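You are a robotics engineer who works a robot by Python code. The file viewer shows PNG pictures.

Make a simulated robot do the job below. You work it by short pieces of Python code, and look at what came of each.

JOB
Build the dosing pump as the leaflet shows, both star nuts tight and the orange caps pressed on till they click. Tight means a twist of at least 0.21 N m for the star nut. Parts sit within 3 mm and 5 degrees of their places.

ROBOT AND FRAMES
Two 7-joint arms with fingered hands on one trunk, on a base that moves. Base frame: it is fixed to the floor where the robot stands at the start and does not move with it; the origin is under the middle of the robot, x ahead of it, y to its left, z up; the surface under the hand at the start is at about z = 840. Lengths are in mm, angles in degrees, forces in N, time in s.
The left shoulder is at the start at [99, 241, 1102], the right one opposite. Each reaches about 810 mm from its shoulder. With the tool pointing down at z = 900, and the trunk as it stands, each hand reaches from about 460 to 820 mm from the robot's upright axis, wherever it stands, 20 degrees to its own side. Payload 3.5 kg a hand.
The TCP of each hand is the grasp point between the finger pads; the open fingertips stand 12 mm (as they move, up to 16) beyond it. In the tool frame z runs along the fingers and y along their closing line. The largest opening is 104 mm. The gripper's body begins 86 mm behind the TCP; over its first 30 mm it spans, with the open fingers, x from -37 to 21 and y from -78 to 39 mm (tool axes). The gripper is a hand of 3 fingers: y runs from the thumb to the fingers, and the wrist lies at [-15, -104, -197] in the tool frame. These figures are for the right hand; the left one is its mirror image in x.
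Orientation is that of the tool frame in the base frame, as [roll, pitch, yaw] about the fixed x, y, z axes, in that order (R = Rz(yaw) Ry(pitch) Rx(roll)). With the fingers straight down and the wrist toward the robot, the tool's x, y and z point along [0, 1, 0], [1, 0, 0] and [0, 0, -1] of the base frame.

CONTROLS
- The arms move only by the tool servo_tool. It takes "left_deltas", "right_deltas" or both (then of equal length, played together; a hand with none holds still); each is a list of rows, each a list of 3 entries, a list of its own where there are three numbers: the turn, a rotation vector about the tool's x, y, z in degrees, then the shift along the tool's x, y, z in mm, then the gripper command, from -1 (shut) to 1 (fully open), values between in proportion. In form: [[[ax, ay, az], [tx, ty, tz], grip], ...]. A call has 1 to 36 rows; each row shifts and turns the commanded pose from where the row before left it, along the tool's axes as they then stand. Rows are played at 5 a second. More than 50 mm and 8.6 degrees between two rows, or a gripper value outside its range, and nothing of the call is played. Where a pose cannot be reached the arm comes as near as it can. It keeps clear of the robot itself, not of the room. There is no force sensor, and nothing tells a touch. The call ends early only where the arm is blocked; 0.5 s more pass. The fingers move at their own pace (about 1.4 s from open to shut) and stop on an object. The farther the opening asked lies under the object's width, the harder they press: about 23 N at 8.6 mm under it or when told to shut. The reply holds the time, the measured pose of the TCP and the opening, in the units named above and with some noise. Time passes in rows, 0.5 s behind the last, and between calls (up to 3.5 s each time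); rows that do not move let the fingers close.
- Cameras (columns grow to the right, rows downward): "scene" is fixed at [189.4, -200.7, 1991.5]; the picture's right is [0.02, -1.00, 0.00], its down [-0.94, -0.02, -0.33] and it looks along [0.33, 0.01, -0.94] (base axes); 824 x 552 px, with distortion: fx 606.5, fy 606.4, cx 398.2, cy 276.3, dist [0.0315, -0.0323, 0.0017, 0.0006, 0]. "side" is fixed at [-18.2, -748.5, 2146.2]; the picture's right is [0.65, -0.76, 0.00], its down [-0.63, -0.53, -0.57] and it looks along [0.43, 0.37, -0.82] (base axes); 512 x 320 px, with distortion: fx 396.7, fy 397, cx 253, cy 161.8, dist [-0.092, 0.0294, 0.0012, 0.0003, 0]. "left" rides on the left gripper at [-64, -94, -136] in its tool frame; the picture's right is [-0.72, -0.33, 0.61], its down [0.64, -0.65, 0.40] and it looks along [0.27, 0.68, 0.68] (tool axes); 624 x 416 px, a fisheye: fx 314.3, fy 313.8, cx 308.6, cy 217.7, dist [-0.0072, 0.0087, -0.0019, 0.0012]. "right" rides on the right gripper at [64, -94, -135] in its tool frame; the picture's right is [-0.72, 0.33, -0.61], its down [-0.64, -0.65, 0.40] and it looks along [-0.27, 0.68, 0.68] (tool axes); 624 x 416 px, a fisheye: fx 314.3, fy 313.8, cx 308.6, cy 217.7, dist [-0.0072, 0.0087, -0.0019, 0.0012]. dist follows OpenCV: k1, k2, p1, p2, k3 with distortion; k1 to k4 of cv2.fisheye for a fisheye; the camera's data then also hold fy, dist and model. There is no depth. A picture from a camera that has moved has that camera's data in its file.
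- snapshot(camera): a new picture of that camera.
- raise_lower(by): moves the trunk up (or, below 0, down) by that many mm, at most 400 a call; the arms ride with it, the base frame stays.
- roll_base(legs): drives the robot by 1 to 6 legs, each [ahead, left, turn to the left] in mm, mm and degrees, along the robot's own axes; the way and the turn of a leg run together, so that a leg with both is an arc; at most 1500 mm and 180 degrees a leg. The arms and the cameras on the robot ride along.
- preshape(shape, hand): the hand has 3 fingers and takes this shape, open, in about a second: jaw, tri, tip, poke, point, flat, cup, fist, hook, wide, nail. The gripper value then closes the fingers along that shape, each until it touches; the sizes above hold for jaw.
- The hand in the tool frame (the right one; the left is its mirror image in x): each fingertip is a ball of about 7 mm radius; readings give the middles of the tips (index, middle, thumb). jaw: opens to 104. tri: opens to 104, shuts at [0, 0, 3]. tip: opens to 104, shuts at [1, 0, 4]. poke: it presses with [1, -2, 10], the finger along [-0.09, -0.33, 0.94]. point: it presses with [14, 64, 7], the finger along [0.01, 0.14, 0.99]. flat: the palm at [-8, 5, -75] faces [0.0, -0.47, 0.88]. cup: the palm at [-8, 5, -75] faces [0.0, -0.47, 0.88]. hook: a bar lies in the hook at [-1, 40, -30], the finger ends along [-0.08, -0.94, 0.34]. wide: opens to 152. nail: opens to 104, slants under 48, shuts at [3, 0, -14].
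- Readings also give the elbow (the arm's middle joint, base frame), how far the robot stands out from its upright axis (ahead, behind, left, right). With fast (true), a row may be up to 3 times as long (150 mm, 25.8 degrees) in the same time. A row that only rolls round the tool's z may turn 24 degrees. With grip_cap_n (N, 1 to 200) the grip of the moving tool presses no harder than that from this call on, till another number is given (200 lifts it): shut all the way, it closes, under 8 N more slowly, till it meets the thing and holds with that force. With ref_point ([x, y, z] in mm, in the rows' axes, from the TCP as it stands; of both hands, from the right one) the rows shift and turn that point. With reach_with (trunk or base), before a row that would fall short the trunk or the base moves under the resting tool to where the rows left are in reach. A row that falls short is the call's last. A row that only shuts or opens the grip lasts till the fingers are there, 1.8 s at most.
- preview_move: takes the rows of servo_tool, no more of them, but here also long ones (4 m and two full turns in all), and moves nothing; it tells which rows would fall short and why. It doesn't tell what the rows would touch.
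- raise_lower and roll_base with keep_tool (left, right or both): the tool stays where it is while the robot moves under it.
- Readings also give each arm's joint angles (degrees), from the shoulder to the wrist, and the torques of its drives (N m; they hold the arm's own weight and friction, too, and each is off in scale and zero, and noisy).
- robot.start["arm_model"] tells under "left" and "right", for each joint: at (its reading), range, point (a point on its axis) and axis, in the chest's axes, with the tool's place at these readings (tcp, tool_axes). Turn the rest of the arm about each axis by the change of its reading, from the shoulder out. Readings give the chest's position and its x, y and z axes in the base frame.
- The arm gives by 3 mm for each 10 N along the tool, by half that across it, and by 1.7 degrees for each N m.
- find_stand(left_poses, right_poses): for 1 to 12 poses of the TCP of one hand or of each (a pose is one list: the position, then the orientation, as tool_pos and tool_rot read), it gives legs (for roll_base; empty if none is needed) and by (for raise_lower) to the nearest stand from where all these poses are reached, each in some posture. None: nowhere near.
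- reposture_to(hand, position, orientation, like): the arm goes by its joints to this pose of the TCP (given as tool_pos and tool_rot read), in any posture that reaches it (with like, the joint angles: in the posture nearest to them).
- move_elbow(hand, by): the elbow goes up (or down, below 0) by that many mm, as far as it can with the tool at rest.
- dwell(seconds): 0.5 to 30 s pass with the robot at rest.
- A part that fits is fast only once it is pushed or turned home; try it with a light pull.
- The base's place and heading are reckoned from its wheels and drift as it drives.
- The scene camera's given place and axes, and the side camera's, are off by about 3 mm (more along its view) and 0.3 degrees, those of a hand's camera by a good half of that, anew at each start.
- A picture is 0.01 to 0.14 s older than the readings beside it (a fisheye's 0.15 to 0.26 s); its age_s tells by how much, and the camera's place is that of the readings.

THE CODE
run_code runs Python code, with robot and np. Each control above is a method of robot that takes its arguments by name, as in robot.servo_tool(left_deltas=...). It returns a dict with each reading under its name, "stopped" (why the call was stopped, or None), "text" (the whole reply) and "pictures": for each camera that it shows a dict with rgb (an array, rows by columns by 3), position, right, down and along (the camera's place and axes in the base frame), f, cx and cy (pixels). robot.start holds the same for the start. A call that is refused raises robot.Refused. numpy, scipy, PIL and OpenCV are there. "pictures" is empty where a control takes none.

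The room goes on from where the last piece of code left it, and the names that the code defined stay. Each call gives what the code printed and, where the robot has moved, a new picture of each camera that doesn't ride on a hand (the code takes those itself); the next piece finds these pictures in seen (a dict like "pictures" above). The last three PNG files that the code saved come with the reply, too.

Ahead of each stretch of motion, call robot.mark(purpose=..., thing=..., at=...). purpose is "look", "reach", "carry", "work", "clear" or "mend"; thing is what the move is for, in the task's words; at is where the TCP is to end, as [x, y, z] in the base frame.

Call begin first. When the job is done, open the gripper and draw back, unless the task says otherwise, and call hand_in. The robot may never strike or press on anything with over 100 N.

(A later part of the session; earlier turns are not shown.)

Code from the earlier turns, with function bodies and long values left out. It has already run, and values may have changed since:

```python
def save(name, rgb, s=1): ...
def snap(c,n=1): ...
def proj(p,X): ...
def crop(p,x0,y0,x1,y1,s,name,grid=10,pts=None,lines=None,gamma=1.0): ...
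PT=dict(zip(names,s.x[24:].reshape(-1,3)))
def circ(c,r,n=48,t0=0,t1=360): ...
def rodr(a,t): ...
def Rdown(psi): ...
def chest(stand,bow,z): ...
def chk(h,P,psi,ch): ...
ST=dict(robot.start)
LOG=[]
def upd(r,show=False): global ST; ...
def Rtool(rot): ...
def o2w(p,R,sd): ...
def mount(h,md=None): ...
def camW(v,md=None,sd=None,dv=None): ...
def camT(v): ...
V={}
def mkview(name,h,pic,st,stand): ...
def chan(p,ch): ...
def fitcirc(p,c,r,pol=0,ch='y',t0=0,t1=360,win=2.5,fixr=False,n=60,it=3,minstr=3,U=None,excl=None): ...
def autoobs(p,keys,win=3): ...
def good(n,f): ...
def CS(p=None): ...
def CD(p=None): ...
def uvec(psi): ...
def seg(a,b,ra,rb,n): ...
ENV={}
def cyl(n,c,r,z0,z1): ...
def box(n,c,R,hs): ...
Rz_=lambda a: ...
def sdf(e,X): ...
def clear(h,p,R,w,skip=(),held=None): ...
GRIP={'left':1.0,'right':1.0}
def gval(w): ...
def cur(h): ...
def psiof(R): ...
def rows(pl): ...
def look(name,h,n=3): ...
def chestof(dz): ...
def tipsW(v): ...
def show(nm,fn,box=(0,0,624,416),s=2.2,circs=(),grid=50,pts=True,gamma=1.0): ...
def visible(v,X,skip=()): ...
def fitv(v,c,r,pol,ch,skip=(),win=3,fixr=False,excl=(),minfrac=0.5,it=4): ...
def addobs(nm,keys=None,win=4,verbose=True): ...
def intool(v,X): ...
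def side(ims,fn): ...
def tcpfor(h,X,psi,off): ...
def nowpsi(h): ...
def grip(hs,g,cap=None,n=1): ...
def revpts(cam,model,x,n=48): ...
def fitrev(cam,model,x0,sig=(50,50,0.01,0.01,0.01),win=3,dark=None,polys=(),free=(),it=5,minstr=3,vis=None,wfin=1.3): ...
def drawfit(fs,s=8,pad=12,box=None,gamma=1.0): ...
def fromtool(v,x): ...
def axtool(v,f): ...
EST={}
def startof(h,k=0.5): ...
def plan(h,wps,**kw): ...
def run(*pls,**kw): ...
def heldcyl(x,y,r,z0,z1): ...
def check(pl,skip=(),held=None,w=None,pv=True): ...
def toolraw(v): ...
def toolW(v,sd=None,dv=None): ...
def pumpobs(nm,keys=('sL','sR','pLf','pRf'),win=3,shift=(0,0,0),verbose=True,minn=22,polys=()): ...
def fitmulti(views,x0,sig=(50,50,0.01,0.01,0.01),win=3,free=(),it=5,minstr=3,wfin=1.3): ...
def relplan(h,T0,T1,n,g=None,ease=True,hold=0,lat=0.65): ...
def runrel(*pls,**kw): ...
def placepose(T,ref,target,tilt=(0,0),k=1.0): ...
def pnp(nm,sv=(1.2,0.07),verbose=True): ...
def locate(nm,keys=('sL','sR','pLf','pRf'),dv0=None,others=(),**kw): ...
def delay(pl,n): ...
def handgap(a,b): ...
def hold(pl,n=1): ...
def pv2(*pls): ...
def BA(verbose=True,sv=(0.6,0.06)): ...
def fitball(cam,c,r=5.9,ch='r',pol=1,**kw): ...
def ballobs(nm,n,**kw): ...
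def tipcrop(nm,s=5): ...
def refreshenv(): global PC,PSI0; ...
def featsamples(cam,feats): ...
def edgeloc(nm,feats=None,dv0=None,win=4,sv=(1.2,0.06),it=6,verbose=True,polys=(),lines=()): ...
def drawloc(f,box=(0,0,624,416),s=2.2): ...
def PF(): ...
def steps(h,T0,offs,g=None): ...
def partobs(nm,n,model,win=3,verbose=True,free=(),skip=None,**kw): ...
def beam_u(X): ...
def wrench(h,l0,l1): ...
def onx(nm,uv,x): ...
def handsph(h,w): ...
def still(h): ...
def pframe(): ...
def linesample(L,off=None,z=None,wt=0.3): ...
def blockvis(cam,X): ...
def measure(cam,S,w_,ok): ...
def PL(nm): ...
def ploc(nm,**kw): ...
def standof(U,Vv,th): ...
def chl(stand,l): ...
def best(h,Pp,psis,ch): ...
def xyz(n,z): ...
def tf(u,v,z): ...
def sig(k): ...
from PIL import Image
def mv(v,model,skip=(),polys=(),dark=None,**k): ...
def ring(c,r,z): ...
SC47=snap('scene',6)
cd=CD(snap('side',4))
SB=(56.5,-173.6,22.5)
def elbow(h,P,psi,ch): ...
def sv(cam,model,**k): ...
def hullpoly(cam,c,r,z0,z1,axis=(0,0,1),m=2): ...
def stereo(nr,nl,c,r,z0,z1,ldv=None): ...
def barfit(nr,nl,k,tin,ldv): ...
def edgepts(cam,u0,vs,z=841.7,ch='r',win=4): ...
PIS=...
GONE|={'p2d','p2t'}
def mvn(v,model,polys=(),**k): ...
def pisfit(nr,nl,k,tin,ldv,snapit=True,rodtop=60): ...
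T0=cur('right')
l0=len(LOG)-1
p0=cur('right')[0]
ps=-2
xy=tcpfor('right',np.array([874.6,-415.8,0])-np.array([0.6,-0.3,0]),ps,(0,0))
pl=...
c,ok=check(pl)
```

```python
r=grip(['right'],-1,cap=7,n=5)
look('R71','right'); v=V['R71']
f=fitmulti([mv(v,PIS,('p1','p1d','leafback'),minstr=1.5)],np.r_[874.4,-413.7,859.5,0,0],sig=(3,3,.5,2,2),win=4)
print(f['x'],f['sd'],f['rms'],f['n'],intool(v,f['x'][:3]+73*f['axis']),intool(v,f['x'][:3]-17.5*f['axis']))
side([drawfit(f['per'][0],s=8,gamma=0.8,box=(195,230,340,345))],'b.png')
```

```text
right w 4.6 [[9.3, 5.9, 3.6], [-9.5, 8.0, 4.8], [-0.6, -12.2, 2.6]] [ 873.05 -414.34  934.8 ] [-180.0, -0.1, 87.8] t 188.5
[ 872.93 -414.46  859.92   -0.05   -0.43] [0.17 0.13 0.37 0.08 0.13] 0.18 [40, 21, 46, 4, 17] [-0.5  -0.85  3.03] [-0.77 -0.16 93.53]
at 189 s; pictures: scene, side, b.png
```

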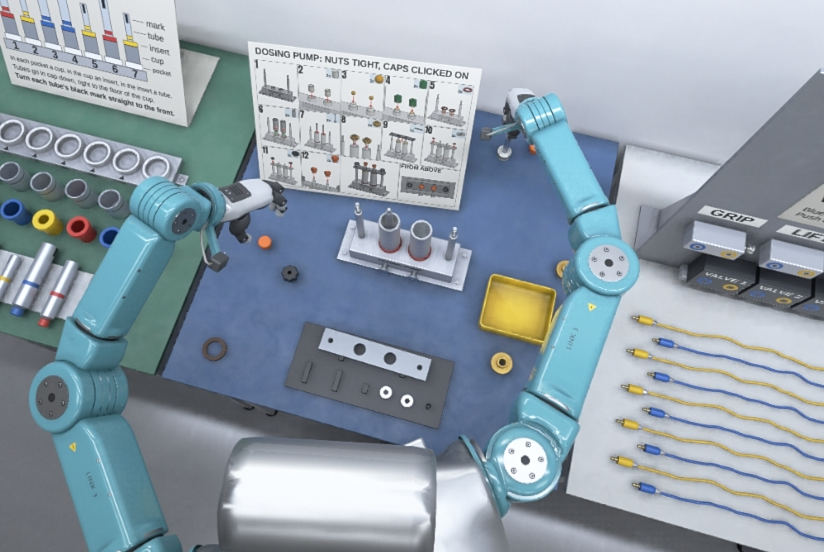

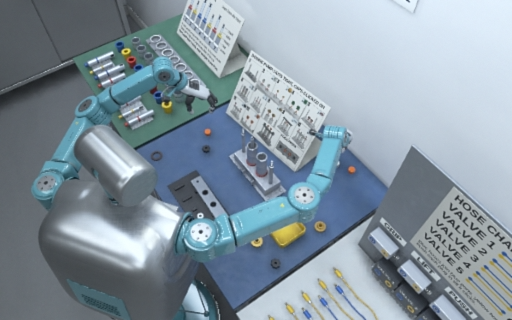

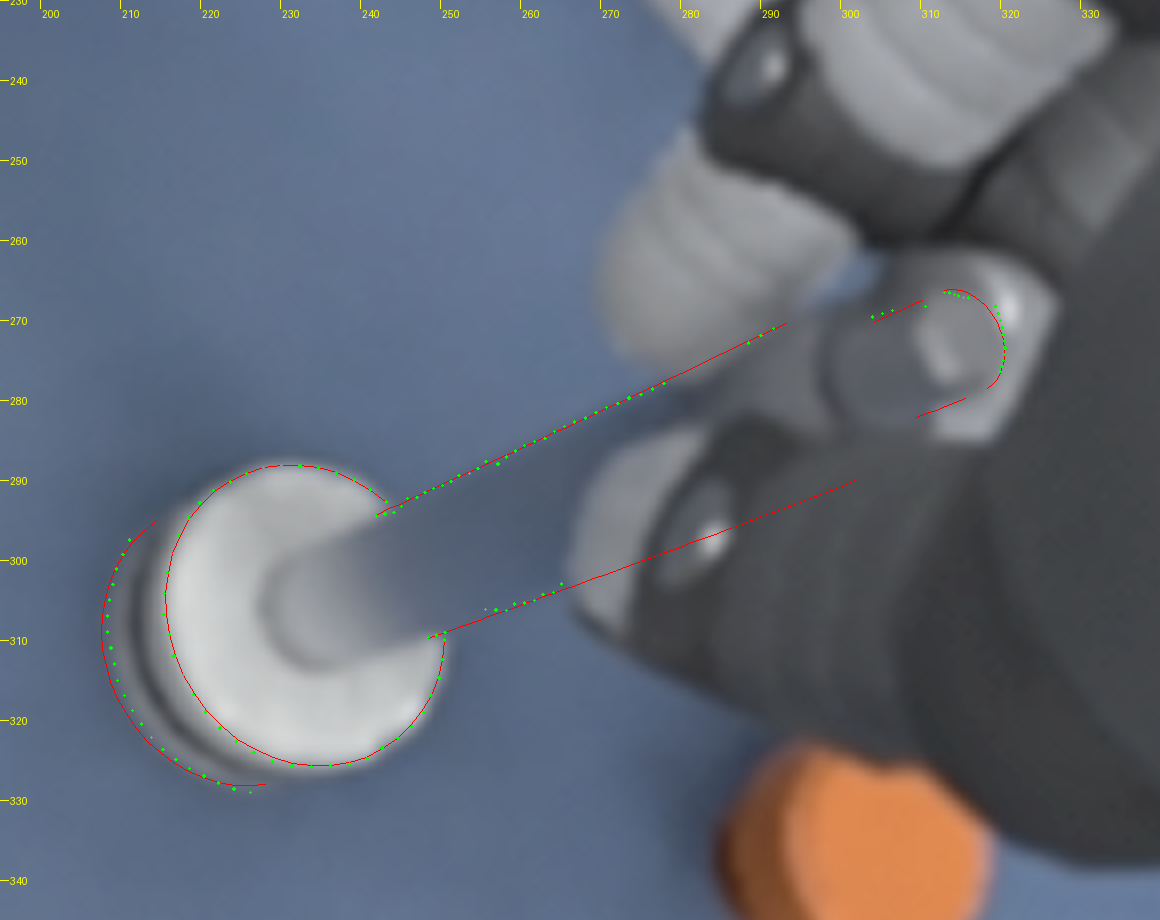

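```python
GONE|={'p1d','p1t'}; ENV.pop('p1',None); ENV.pop('p1d',None)
HP=np.vstack([heldcyl(-0.7,-0.3,14.5,76,94),heldcyl(-0.6,-0.6,6,-20,77)])
ps=-8; xy=tcpfor('right',PT['barR']+np.array([-0.5,0.5,0]),ps,(-0.7,-0.3)); p0=startof('right')[0]
pl=plan('right',[(p0[0]-8,p0[1]-1,975,-2),(785,-400,1060,-4),(690,-290,1112,-7),(xy[0]+6,xy[1]-4,1110,ps),(xy[0],xy[1],1095,ps)],vmax=34,acc=10)
c,ok=check(pl,held=HP,w=5,skip=('table',))
def pisfit(nr,nl,k,tin,ldv,snapit=True,rodtop=60,st=1.0):
    if snapit: look(nr,'right'); look(nl,'left')
    vr,vl=stereo(nr,nl,fromtool(nr,tin),14.5,-18,100,ldv)
    M=[('c',14.55,0,1,'y',(-110,110)),('c',14.2,-15,1,'y','near'),('s',14.4,-13,-3,0,'y'),('s',5.8,18,rodtop,0,'y')]
    f=fitmulti([mv(vr,M,('barL','barR'),minstr=1.5),mv(vl,M,('barL','barR'),minstr=1.5)],np.r_[fromtool(vr,tin),0,0],sig=(3,3,3,st,st),win=3)
    bot=f['x'][:3]-16.5*f['axis']
    print('tilt',f['x'][3:],f['sd'],f['rms'],f['n'],'tool',intool(vr,f['x'][:3]),intool(vr,f['x'][:3]+73*f['axis']),'bot',bot-PT[k])
    for p in f['per']: p['lines']+=[proj(p['cam'],circ(PT[k],rr)) for rr in (15.5,19.3)]
    side([drawfit(f['per'][0],s=9,gamma=0.8),drawfit(f['per'][1],s=9)],'a.png')
    return vr,vl,f,bot
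if c>8 and ok:
    robot.mark(purpose="carry",thing="second piston",at=[float(xy[0]),float(xy[1]),1022])
    r=run(hold(pl,3)); print(ST['right_fingertips'])
    vr,vl,f,bot=pisfit('R72','L72','barR',(-0.7,-0.3,76.2),V['L64']['dv'])
```

```text
right 16 rows; clearance [(10.0, 'barR', 16.0, 43), (28.1, 'barL', 16.0, 43), (35.0, 'pRst', 12.7, 53), (36.5, 'pRs', 13.0, 53)] every row is in reach
right at [ 629.27 -235.88 1096.  ] err [ 0.83 -0.76  1.  ] rot [179.9, 0.0, 82.2] w 5.8 t 192.4
[[9.3, 5.9, 3.6], [-9.5, 8.0, 4.8], [0.2, -10.6, 1.9]]
R72 dv [-0.47 -0.63  0.52 -0.    0.01 -0.06] sd [0.19 0.2  0.31] rms 0.14 [24, 24, 24, 24, 87, 86, 66, 26, 56, 27, 21]
L72 dv [-0.07 -0.5   0.91  0.01 -0.02 -0.08] sd [0.36 0.28 0.51] rms 0.15 [24, 24, 24, 23, 94, 96, 66, 16, 56, 27, 7]
tilt [2.34 2.86] [0.09 0.09 0.13 0.23 0.26] 0.2 [25, 17, 10, 39, 28, 22, 8, 26] tool [-0.19 -2.04 78.22] [-2.58  1.98  5.37] bot [-3.04  1.06 10.43]
at 192 s; pictures: scene, side, a.png
```

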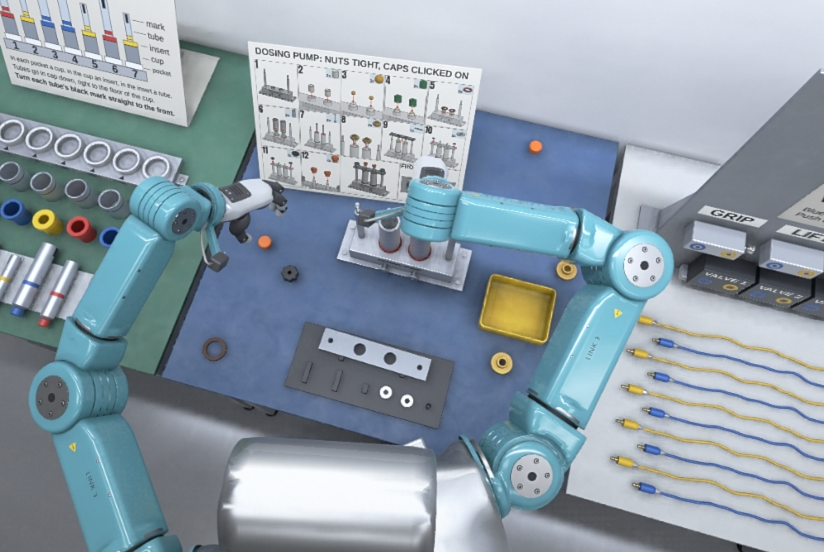

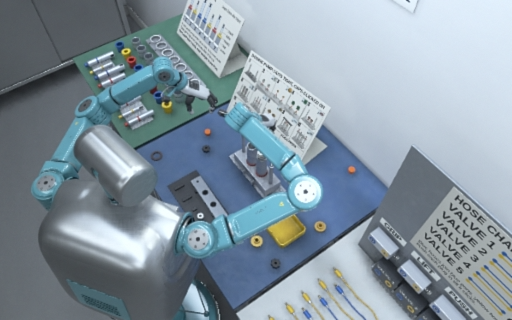

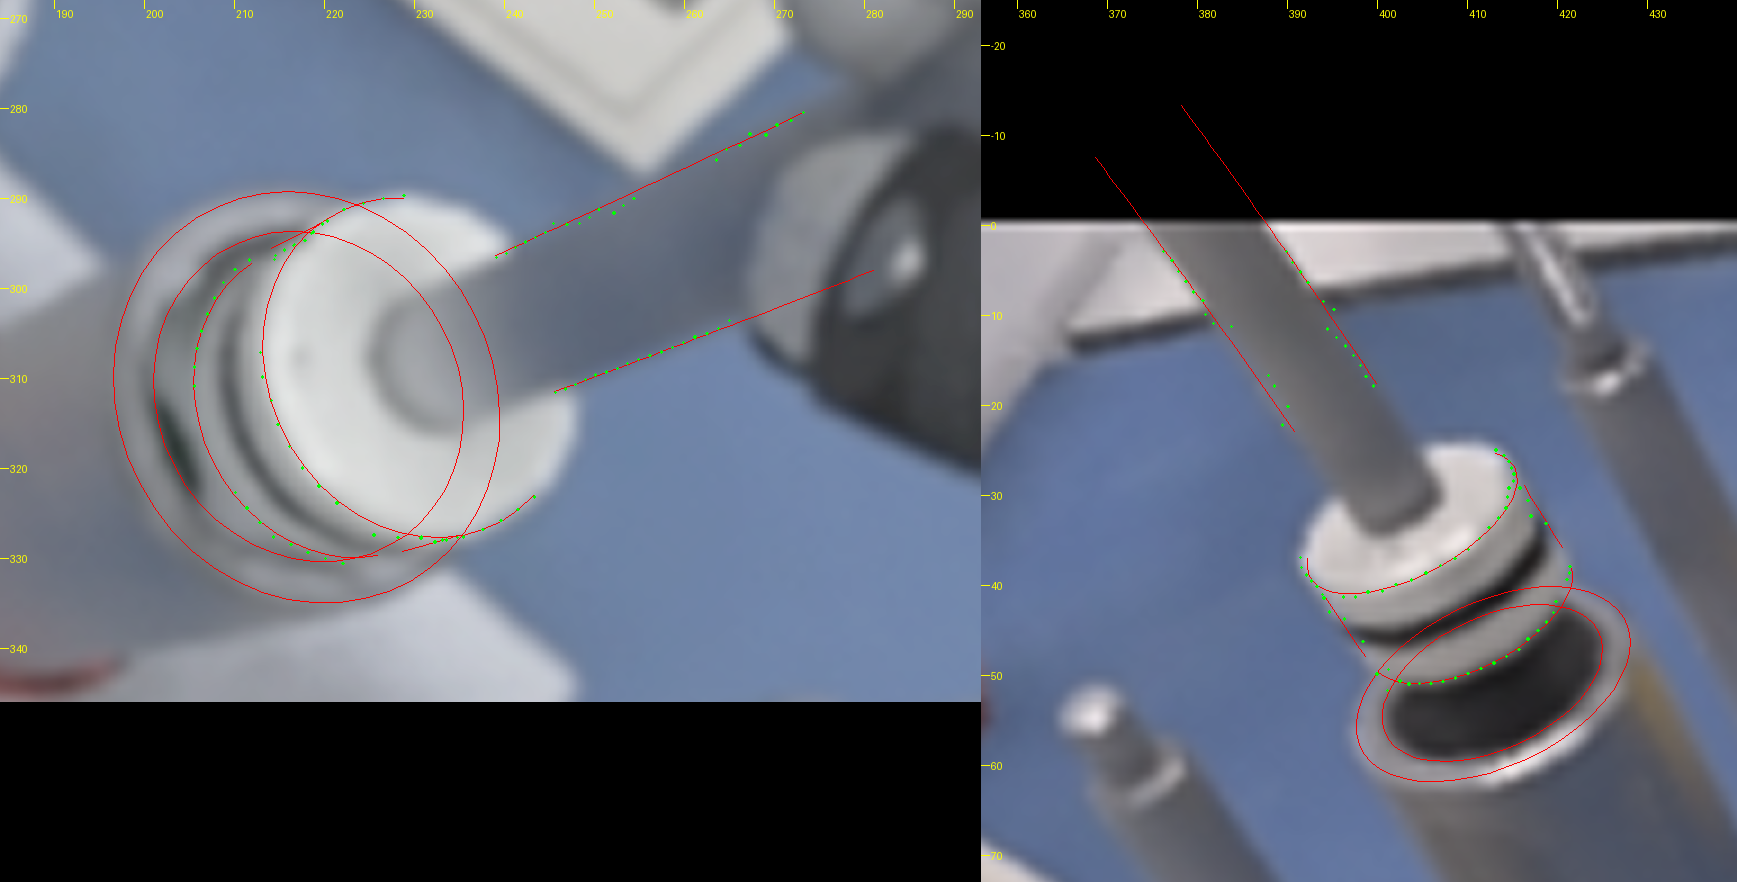

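```python
T0=toolW(vr); T1=(T0[0]+np.array([2.5,-0.4,-7.8]),T0[1])
r=runrel(relplan('right',T0,T1,3,hold=2,lat=0.8)); print(ST['right_fingertips'])
vr,vl,f,bot=pisfit('R73','L73','barR',(-0.2,-2,78),V['L72']['dv'],st=0.3)
```

```text
right at [ 630.57 -235.98 1086.7 ] moved [ 1.3 -0.1 -9.3] asked [ 2.5 -0.4 -7.8] rot [179.9, 0.0, 82.2] w 5.8 t 193.5
[[9.3, 5.9, 3.6], [-9.5, 8.0, 4.8], [0.2, -10.6, 1.9]]
R73 dv [ 0.72 -0.36  0.35  0.01 -0.   -0.11] sd [0.18 0.19 0.3 ] rms 0.15 [24, 24, 24, 24, 90, 81, 66, 26, 56, 27, 21]
L73 dv [ 0.04 -0.43  0.76  0.01 -0.02 -0.07] sd [0.36 0.28 0.52] rms 0.15 [24, 24, 24, 23, 95, 97, 66, 16, 56, 27, 7]
tilt [0.1  0.83] [0.09 0.1  0.14 0.21 0.2 ] 0.25 [28, 12, 12, 39, 24, 24, 9, 42] tool [-0.06 -2.36 77.63] [ 0.03 -1.24  4.64] bot [ 0.52 -0.1   2.66]
at 194 s; pictures: scene, side, a.png
```

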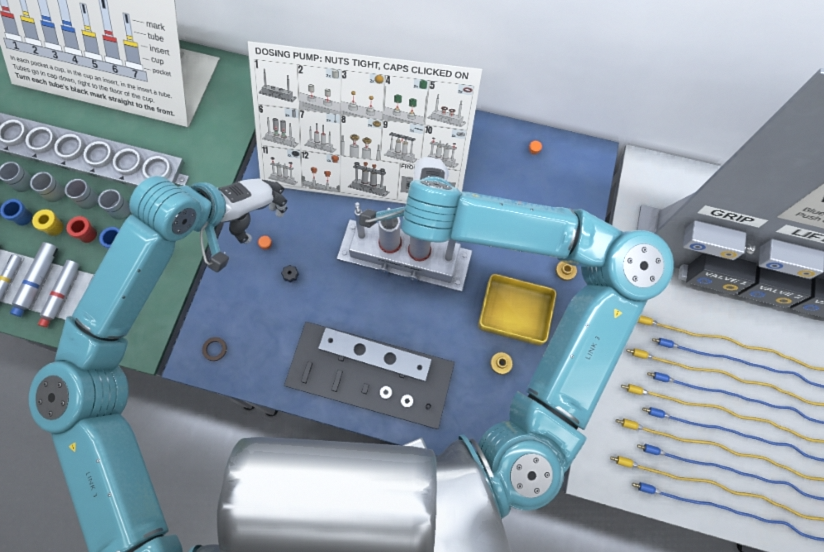

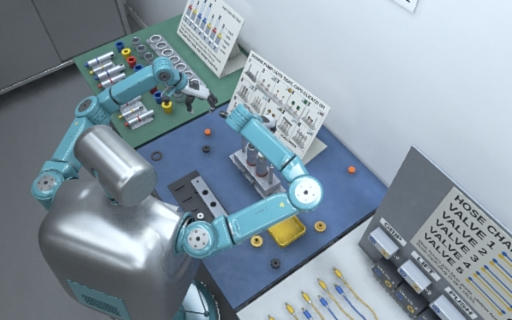

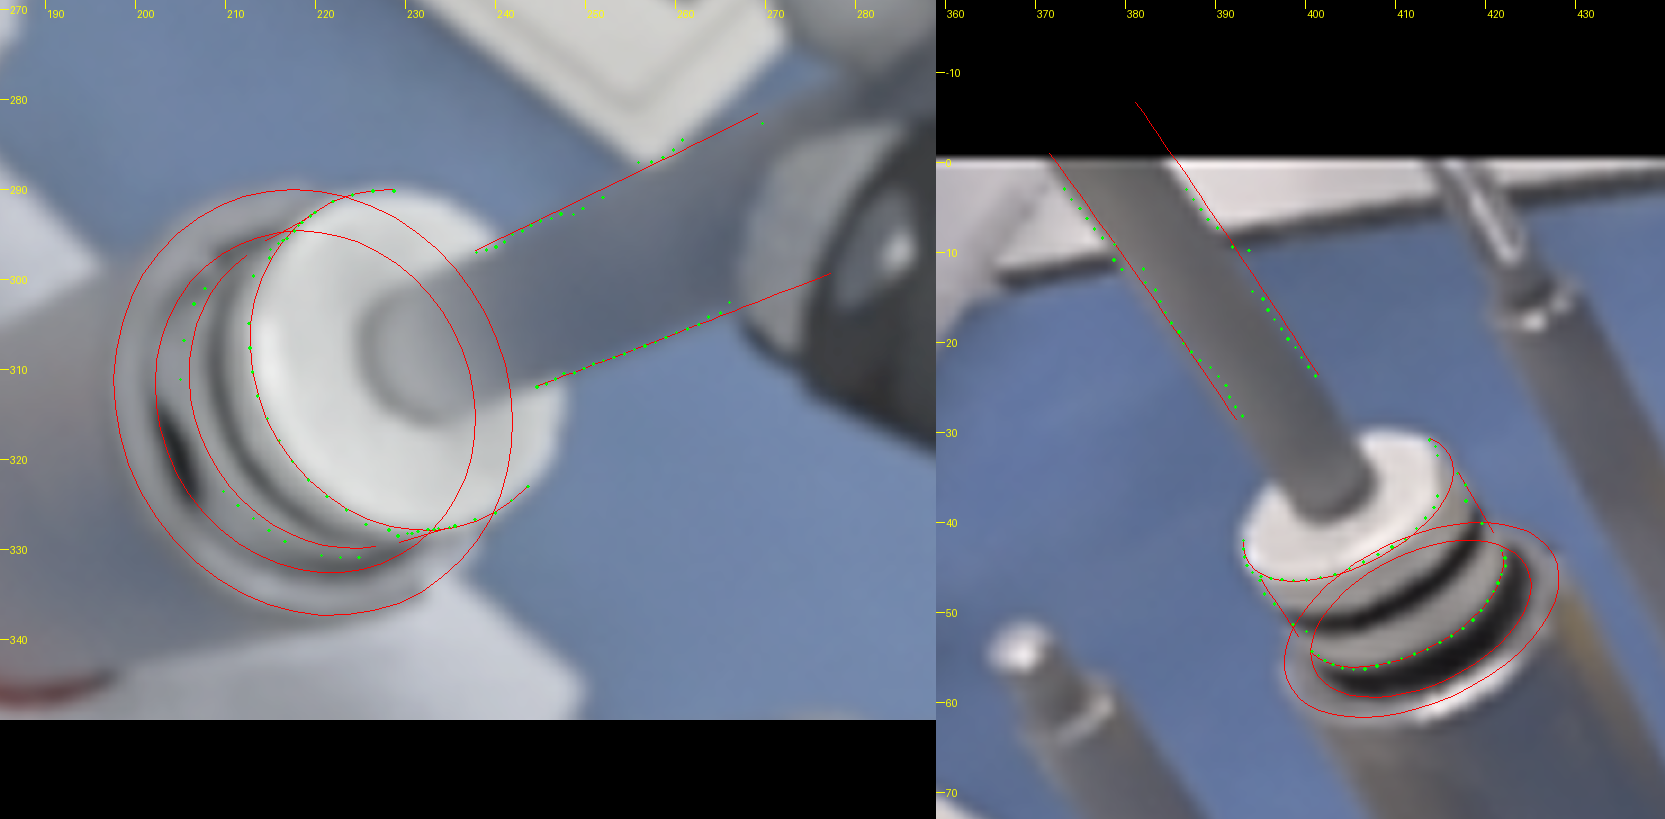

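```python
T0=toolW(vr); dx,dy=-0.6,0.0; l0=len(LOG)-1
r=runrel(steps('right',T0,[(dx,dy,-1),(dx,dy,-3),(dx,dy,-6),(dx,dy,-10),(dx,dy,-13)]))
F=wrench('right',LOG[l0],LOG[-1])[0]; print(F)
look('R74','right'); look('L74','left')
side([crop(V['R74']['pic'],185,250,335,350,6,None,gamma=0.8),crop(V['L74']['pic'],345,0,455,110,6,None)],'a.png')
```

```text
right at [ 630.47 -236.18 1075.4 ] moved [ -0.1  -0.2 -11.3] asked [ -0.6   0.  -13. ] rot [-180.0, 0.0, 82.2] w 5.8 t 194.8
[-0.26 -0.16  0.26]
at 195 s; pictures: scene, side, a.png
```

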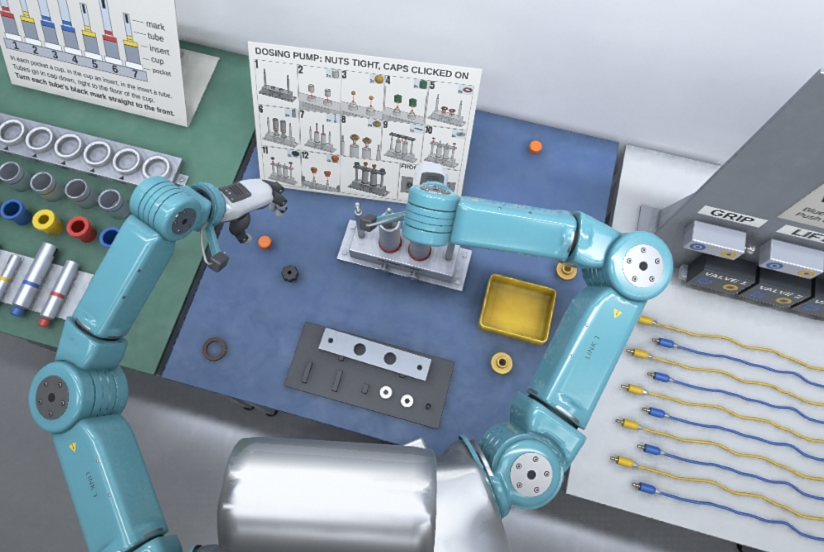

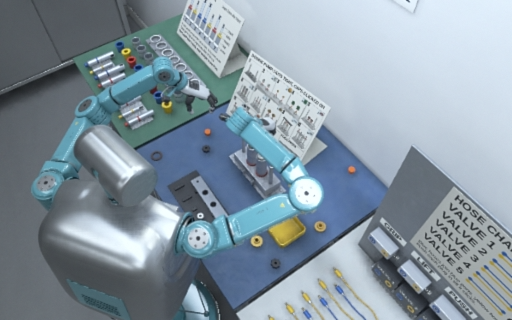

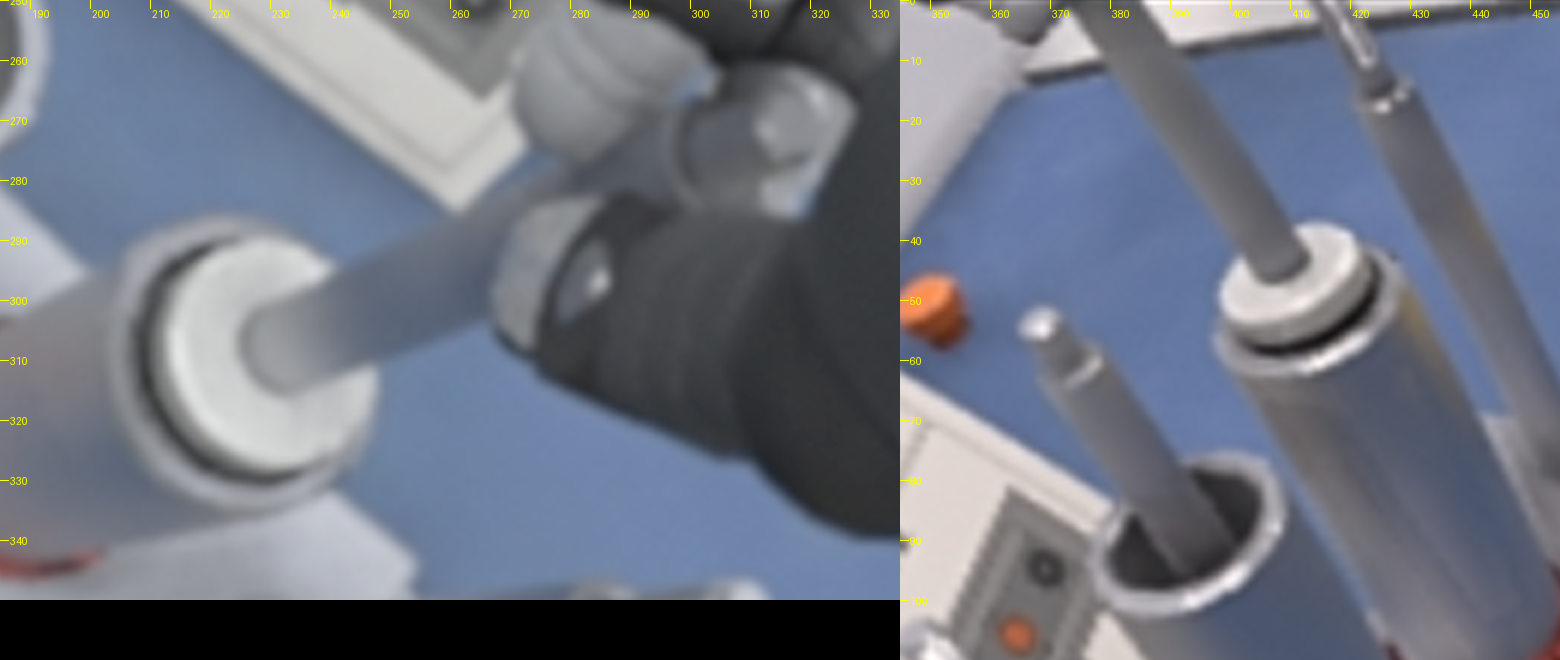

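```python
T0=cur('right'); l0=len(LOG)-1
r=runrel(steps('right',T0,[(-0.3,0,z) for z in (-3,-8,-15,-24,-33,-42,-48,-51,-53,-53)]))
F=wrench('right',LOG[l0],LOG[-1])[0]; print(F)
if F[2]<5:
    robot.mark(purpose="clear",thing="second piston",at=[630,-236,1070])
    r=grip(['right'],gval(32),n=1)
look('R75','right'); look('L75','left')
cs=CS(snap('scene',6))
side([crop(V['L75']['pic'],345,0,455,110,6,None),crop(V['L75']['pic'],450,0,610,70,6,None)],'a.png')
side([crop(cs,545,250,590,290,12,None),crop(cs,480,340,525,385,12,None),crop(cs,533,352,578,397,12,None)],'b.png')
```

```text
right at [ 631.57 -235.78 1022.1 ] moved [  1.1   0.4 -53.3] asked [ -0.3   0.  -53. ] rot [179.9, 0.0, 82.1] w 5.3 t 196.9
[0.09 0.48 1.72]
right w 33.0 [[8.6, 22.7, 4.3], [-8.0, 23.0, 4.3], [-0.6, -23.7, 2.9]] [ 630.17 -237.38 1020.8 ] [-179.9, 0.1, 82.1] t 198.4
at 198 s; pictures: scene, side, a.png, b.png
```

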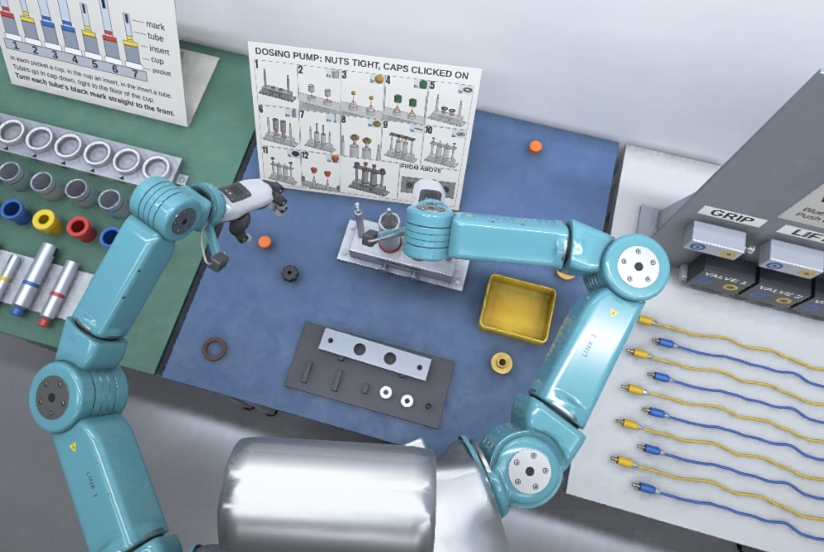

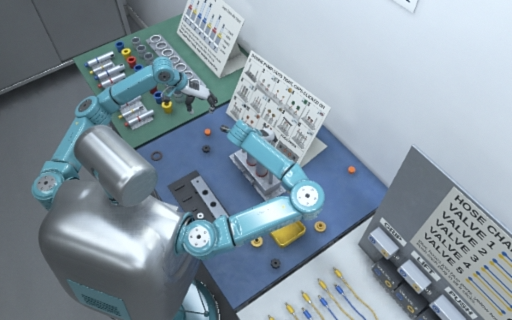

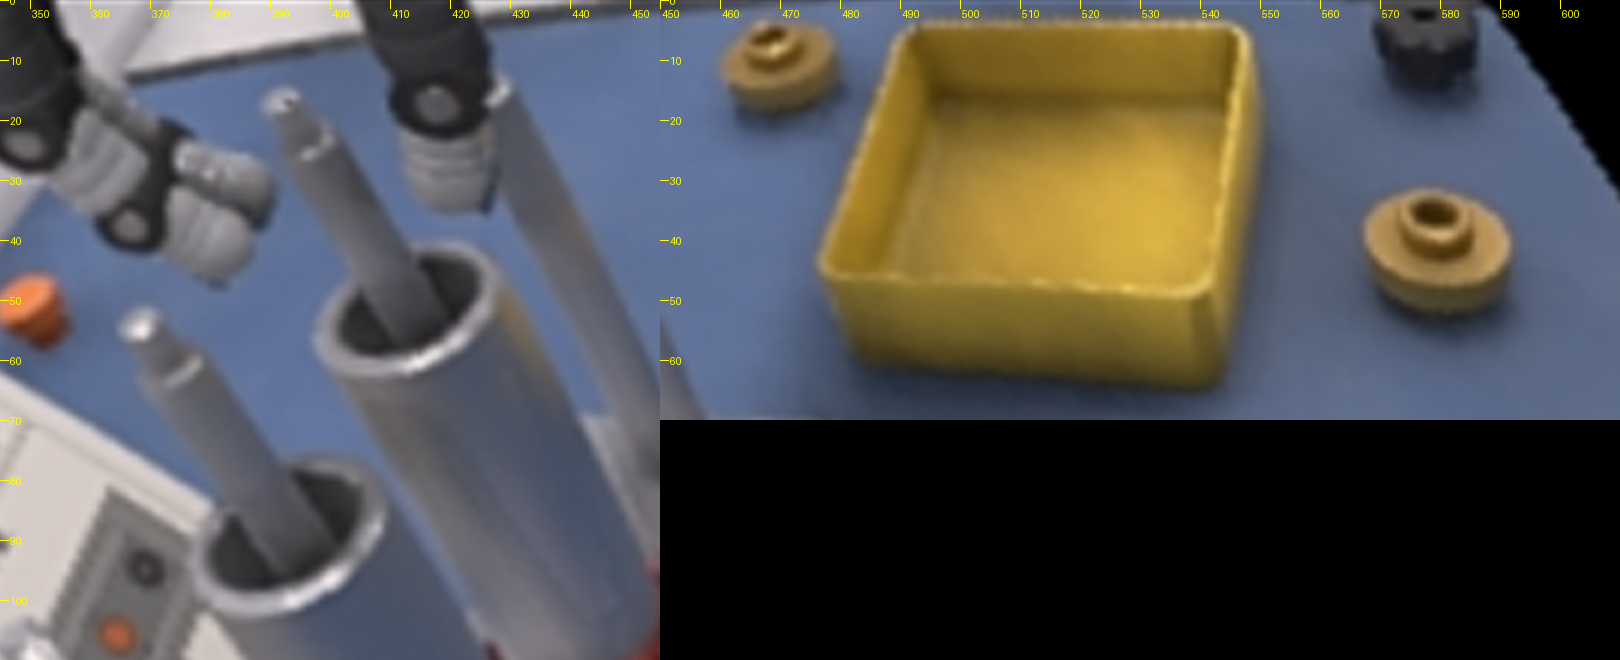

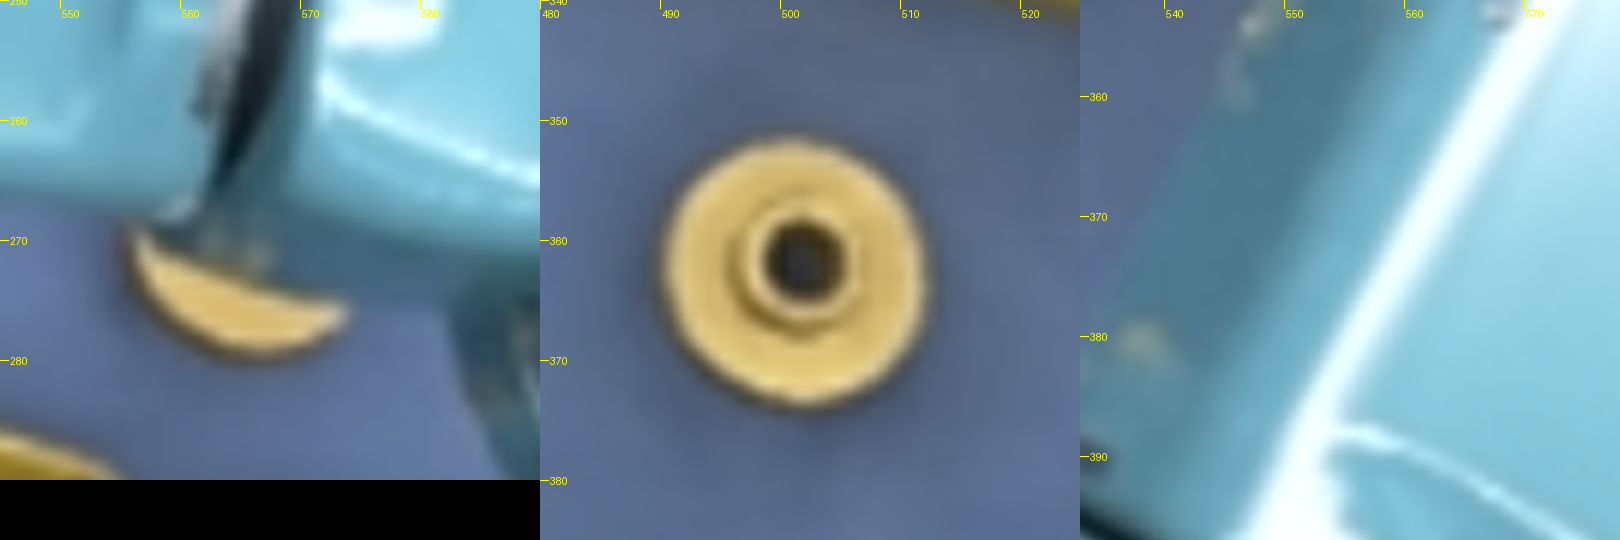

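```python
cyl('rodR',PT['barR'],5.8,991,1044)
ploc('L75',dv0=V['L72']['dv'])
GL=[('c',21,0,1,'r','far'),('c',21,-10,1,'r','near'),('c',6.4,7,-1,'R','all'),('c',21,0,1,'R','near')]
for k in ('gl1','gl2'):
    vs=[mvn(V['L75'],GL),sv(CS(SC47) if k=='gl1' else cs,GL[:1]+GL[2:]),sv(cd,GL)]
    if k=='gl1': vs[1]=sv(CS(snap('scene',1)) if False else CS(SCB) if 'SCB' in globals() else vs[1]['cam'],GL[:1]+GL[2:])
    f=fitmulti(vs[::2] if k=='gl1' else vs,np.r_[PT[k][:2],858,0,0],sig=(3,3,3,.01,.01),win=2.5,free=(((0,1,3),'r'),(1,'z')) if k=='gl1' else ())
    print(k,f['x'],f['ex'],f['sd'],f['rms'],f['n'])
for l in (45,150,200,250,300):
    ch=chl(SB,l); print(l)
    for k,P,pss in (('gl1',(606,-529,857),(-14,0,15,30)),('gl2',(416,-393,857),(0,15,30,45,60)),('bridge',(427,-154,865),(-14,)),('w1',(357,-176,858),(-14,20,45,60,76)),('w2',(342,-216,858),(-14,20,45,60,76)),('nutR',(395,-494,858),(0,20,45,60)),('barL',(643,-178,1060),(-14,0)),('barR',(628,-236,1000),(-14,0)),('mid',(636,-207,1070),(-14,)),('mid2',(636,-207,1005),(-14,))):
        print('   ',k,[chk('right',P,ps,ch) for ps in pss])
```

```text
L75 dv [-0.03 -0.39  0.92  0.01 -0.03 -0.08] sd [0.37 0.29 0.54] rms 0.15 [23, 24, 24, 24, 93, 82, 66, 16, 56, 27, 7]
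gl1 [ 605.54 -524.49  860.37   -0.     -0.  ] [-1.32 -0.26] [0.44 1.93 1.12 0.01 0.01 0.18 0.48] 0.25 [24, 24, 48, 24, 7, 0, 0, 4]
gl2 [ 416.36 -393.51  858.39    0.      0.  ] [] [0.09 0.14 0.16 0.01 0.01] 0.2 [24, 17, 48, 24, 24, 48, 24, 0, 0, 0, 7]
45
    gl1 [(20, 4), (24, 4), (29, 4), (35, 4)]
    gl2 [None, None, None, None, None]
    bridge [(4, 4)]
    w1 [None, None, None, None, None]
    w2 [None, None, None, None, None]
    nutR [None, None, (4, 4), (9, 4)]
    barL [(23, 6), (24, 6)]
    barR [(20, 6), (19, 4)]
    mid [(21, 6)]
    mid2 [(22, 6)]
150
    gl1 [(36, 4), (39, 4), (44, 4), (48, 5)]
    gl2 [None, (1, 4), (4, 4), (8, 4), (12, 4)]
    bridge [(9, 6)]
    w1 [(13, 4), (4, 4), (2, 4), (3, 4), (6, 4)]
    w2 [(6, 4), None, None, None, (2, 4)]
    nutR [(4, 4), (9, 4), (17, 4), (22, 4)]
    barL [(22, 6), (23, 6)]
    barR [(20, 6), (24, 6)]
    mid [(22, 6)]
    mid2 [(20, 6)]
200
    gl1 [(46, 4), (49, 4), (54, 4), (58, 5)]
    gl2 [(10, 4), (12, 4), (14, 4), (18, 4), (22, 4)]
    bridge [(10, 6)]
    w1 [(20, 6), (15, 4), (13, 4), (15, 4), (17, 4)]
    w2 [(16, 4), (10, 4), (9, 4), (10, 4), (13, 4)]
    nutR [(14, 4), (19, 4), (0, 3), (31, 4)]
    barL [(21, 6), (25, 6)]
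    barR [(21, 6), (29, 6)]
    mid [(21, 6)]
    mid2 [(21, 6)]
250
    gl1 [(59, 4), (61, 4), (66, 4), (58, 5)]
    gl2 [(22, 4), (23, 4), (26, 4), (29, 4), (33, 4)]
    bridge [(17, 6)]
    w1 [(18, 6), (27, 4), (26, 4), (27, 4), (29, 4)]
    w2 [(19, 6), (22, 4), (21, 4), (23, 4), (25, 4)]
    nutR [(25, 4), (29, 4), (27, 7), (41, 4)]
    barL [(22, 6), (29, 6)]
    barR [(26, 6), (35, 6)]
    mid [(21, 6)]
    mid2 [(25, 6)]
300
    gl1 [(70, 4), (67, 4), (61, 4), (53, 4)]
    gl2 [(33, 4), (35, 4), (37, 4), (41, 4), (45, 4)]
    bridge [(26, 6)]
    w1 [(23, 6), (38, 4), (37, 4), (38, 4), (41, 4)]
    w2 [(25, 6), (33, 4), (33, 4), (34, 4), (37, 4)]
    nutR [(36, 4), (40, 4), (22, 1), (52, 4)]
    barL [(25, 6), (33, 6)]
    barR [(32, 6), (41, 6)]
    mid [(24, 6)]
    mid2 [(31, 6)]
at 198 s; pictures: none, as the robot has not moved
```

```python
def fakecam(h,P,psi):
    v=V['L75' if h=='left' else 'R75']; c=camW(v); p,R=toolW(v); Q=Rdown(psi)@R.T; c2=dict(c)
    c2['position']=np.array(P,float)+Q@(c['position']-p)
    for k in('right','down','along'): c2[k]=Q@c[k]
    return c2
K=np.array([[614,-292,1045],[628,-236,1075],[643,-178,1075],[658,-122,1045],[658,-122,892],[614,-292,892],[427,-154,866]])
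for P,ps in (((604,34,1059),-42),((604,34,1120),-42),((595,40,1110),-52),((590,40,1100),-60),((580,40,1130),-55)):
    c=fakecam('left',P,ps); print(P,ps,c['position'].round(),proj(c,K).round().astype(int).tolist(),[chk('left',P,ps,chl(SB,l)) for l in (45,150,300)])
```

```text
(604, 34, 1059) -42 [ 492.   51. 1194.] [[408, -13], [375, -7], [348, 29], [338, 96], [407, 181], [454, 78], [600, 171]] [(35, 2), (32, 2), (19, 2)]
(604, 34, 1120) -42 [ 492.   51. 1255.] [[430, 27], [403, 37], [382, 74], [372, 136], [424, 203], [466, 106], [594, 197]] [(33, 2), (32, 2), (24, 2)]
(595, 40, 1110) -52 [ 487.   76. 1245.] [[380, 34], [355, 44], [339, 80], [336, 139], [397, 204], [425, 107], [561, 169]] [(33, 6), (32, 2), (22, 2)]
(590, 40, 1100) -60 [ 488.   90. 1235.] [[344, 45], [320, 56], [306, 91], [308, 149], [376, 210], [395, 113], [535, 155]] [(31, 6), (31, 2), (9, 4)]
(580, 40, 1130) -55 [ 474.   81. 1265.] [[367, 53], [344, 66], [329, 101], [328, 158], [388, 214], [412, 120], [543, 175]] [(31, 6), (34, 2), (27, 2)]
at 198 s; pictures: none, as the robot has not moved
```

```python
p0=cur('right')[0]
pr=plan('right',[(p0[0],p0[1],1050,-8),(627,-270,1076,-7),(618,-370,1060,-4),(612,-470,1000,0)],g=gval(60),gspan=(0.3,0.9))
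pL=plan('left',[(600,38,1112,-46)],vmax=14)
c,ok=check(pr); c2,ok2=check(pL)
if c>6 and ok and ok2 and c2>20:
    robot.mark(purpose="reach",thing="brass gland",at=[606,-529,857])
    r=run(pr,pL)
    r=upd(robot.raise_lower(by=245,keep_tool='both')); EST.clear()
    print({k:r[k] for k in r if k in('left_tool_pos','right_tool_pos','chest position','left_joint angles','right_joint angles','right_elbow','left_elbow','time')})
    look('R76','right'); look('L76','left')
    side([Image.fromarray(V['R76']['pic']['rgb']).resize((936,624)),Image.fromarray(V['L76']['pic']['rgb']).resize((936,624))],'a.png')
```

```text
right 12 rows; clearance [(8.5, 'rodR', 0.3, 20), (19.4, 'barR', 0.0, 20), (31.9, 'pRst', 4.7, 20), (38.2, 'barL', 0.0, 0)] every row is in reach
left 5 rows; clearance [(121.1, 'pLst', 0.0, 2), (130.9, 'pLs', 0.0, 1), (168.7, 'rodL', 0.0, 4)] every row is in reach
right at [ 611.  -469.1  999.5] err [-1.   0.9 -0.5] rot [-179.8, -0.4, 89.6] w 58.8 t 201.1
left at [ 599.79   37.69 1112.2 ] err [-0.21 -0.31  0.2 ] rot [-180.0, -0.3, 44.0] w 53.2 t 201.1
{'time': 205.2, 'left_tool_pos': [600.0, 37.9, 1110.9], 'left_joint angles': [74.9, 4.0, -70.5, 44.5, 86.6, -59.3, -37.0], 'left_elbow': [262.5, 169.0, 1318.6], 'right_tool_pos': [611.0, -470.0, 999.3], 'right_joint angles': [90.1, 81.8, -129.1, 104.6, 27.3, -36.6, 88.1], 'right_elbow': [347.4, -631.4, 1376.2], 'chest position': [63.7, -168.8, 1396.1]}
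at 205 s; pictures: scene, side, a.png
```

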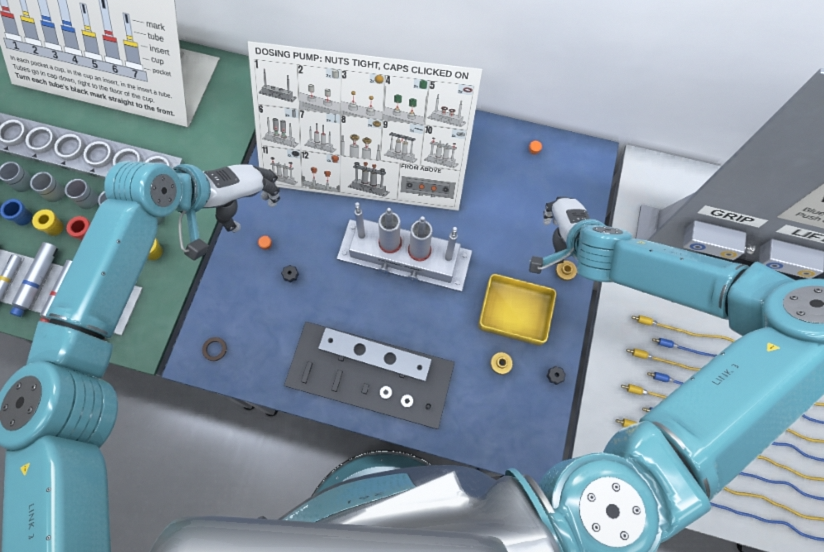

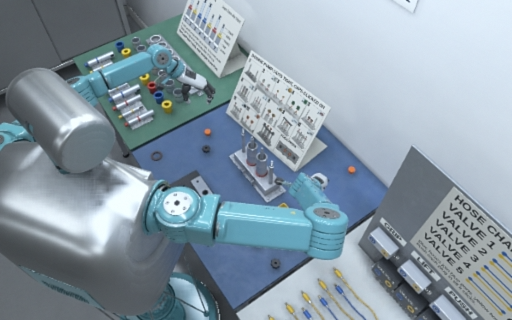

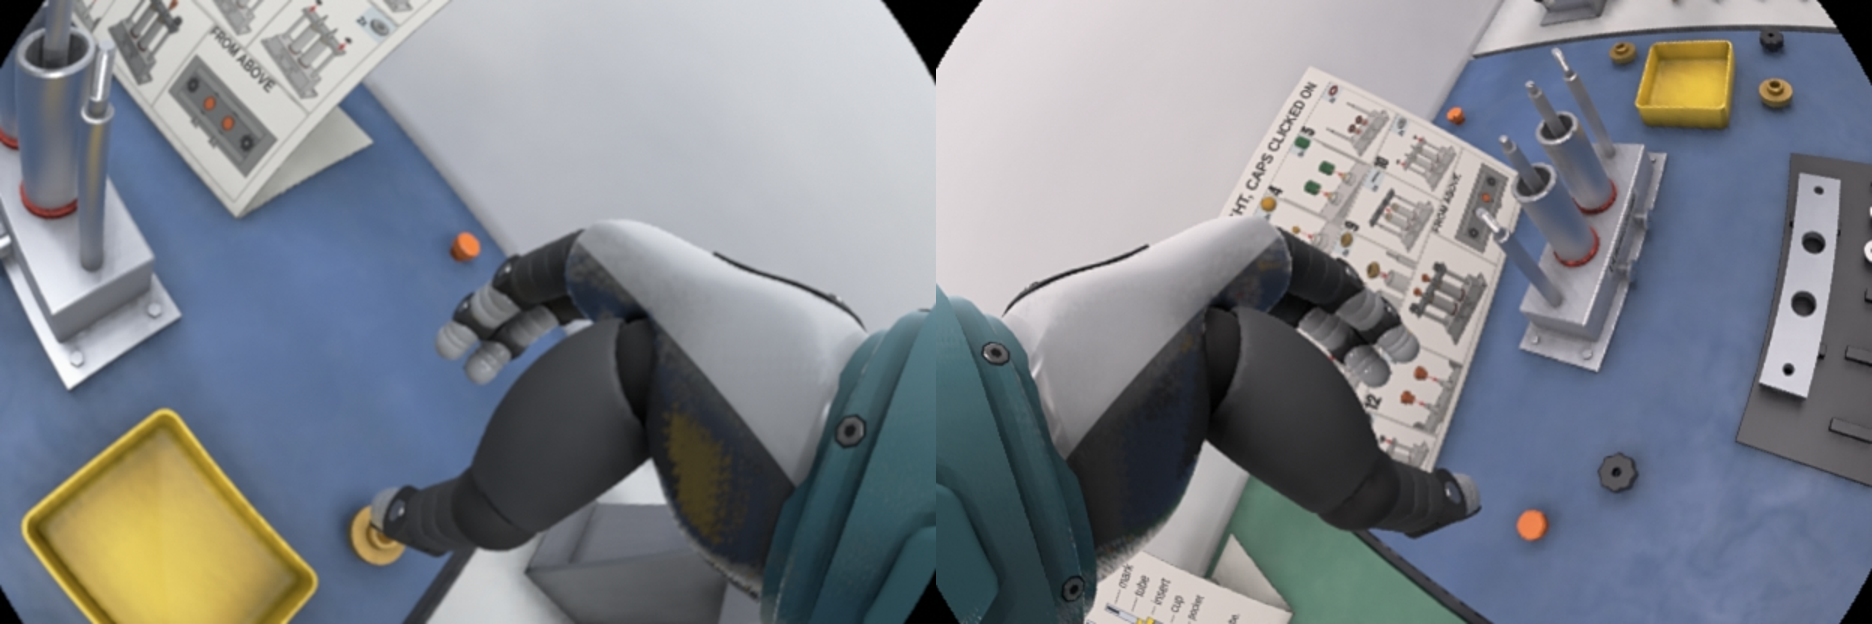

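```python
SC76=snap('scene',8); cs=CS(SC76)
ploc('L76',dv0=V['L75']['dv']); ploc('R76')
GL=[('c',20.8,0,1,'r','far'),('c',20.8,-10,1,'r','near'),('c',6.4,7,-1,'R','all')]
f=fitmulti([mv(V['R76'],GL,('gl1',),),mvn(V['L76'],GL),sv(cs,GL[1:],polys=[[(540,240),(600,240),(600,268),(540,262)]])],np.r_[PT['gl1'][:2],858.4,0,0],sig=(3,3,.3,.01,.01),win=2.5)
print(f['x'],f['sd'],f['rms'],f['n'])
PT['gl1']=np.r_[f['x'][:2],858.4]; PT['gl2']=np.array([416.3,-393.5,858.4])
for k in('gl1','gl2'): cyl(k,PT[k],21,842,858.5)
ps=0; xy=tcpfor('right',PT['gl1']-V['R76']['dv'][:3]*0.7,ps,(0,-0.5))
pl=plan('right',[(xy[0]+1,xy[1]+6,925,ps),(xy[0],xy[1],890,ps),(xy[0],xy[1],857.5,ps)],slow=(22,11))
c,ok=check(pl)
if c>3 and ok:
    r=run(hold(pl,1)); print(ST['right_fingertips'],ST['right_elbow'])
    look('R77','right'); v=V['R77']
    f=fitmulti([mv(v,GL+[('c',20.8,0,1,'R','near')],('gl1',))],np.r_[PT['gl1'],0,0],sig=(3,3,1,.01,.01),win=4,free=(((0,1,3),'r'),(1,'z'),(2,'r'),(2,'z')))
    print(f['x'],f['ex'],f['sd'],f['rms'],f['n'],intool(v,f['x'][:3]))
    side([drawfit(f['per'][0],s=9),Image.fromarray(v['pic']['rgb']).resize((936,624))],'b.png')
```

```text
L76 dv [ 0.92 -0.81  1.01  0.   -0.01 -0.06] sd [0.39 0.34 0.61] rms 0.2 [24, 24, 24, 19, 95, 98, 66, 15, 56, 27, 7]
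R76 dv [ 0.08  0.28 -0.05  0.02  0.02 -0.  ] sd [0.29 0.28 0.61] rms 0.15 [0, 0, 24, 24, 0, 86, 24, 21, 25, 0, 27]
[ 606.16 -529.32  857.69    0.      0.  ] [0.12 0.15 0.2  0.01 0.01] 0.3 [6, 0, 17, 24, 22, 48, 14, 40]
right 9 rows; clearance [(4.0, 'table', 9.0, 0), (8.6, 'gl1', 8.3, 20), (12.9, 'tray', 9.0, 22)] every row is in reach
right at [ 606.46 -527.91  855.7 ] err [-0.14  1.61 -1.8 ] rot [180.0, 0.0, 90.2] w 58.7 t 207.4
[[9.3, 36.8, 4.1], [-7.6, 37.4, 4.0], [0.2, -38.3, 2.3]] [368.8, -592.9, 1294.5]
[ 604.46 -527.14  858.16    0.     -0.  ] [-1.18  1.35 -0.17 -0.02] [0.64 0.43 0.97 0.01 0.01 0.15 0.17 0.07 0.11] 0.15 [19, 22, 39, 21] [ 1.43 -2.36 -1.84]
at 207 s; pictures: scene, side, b.png
```

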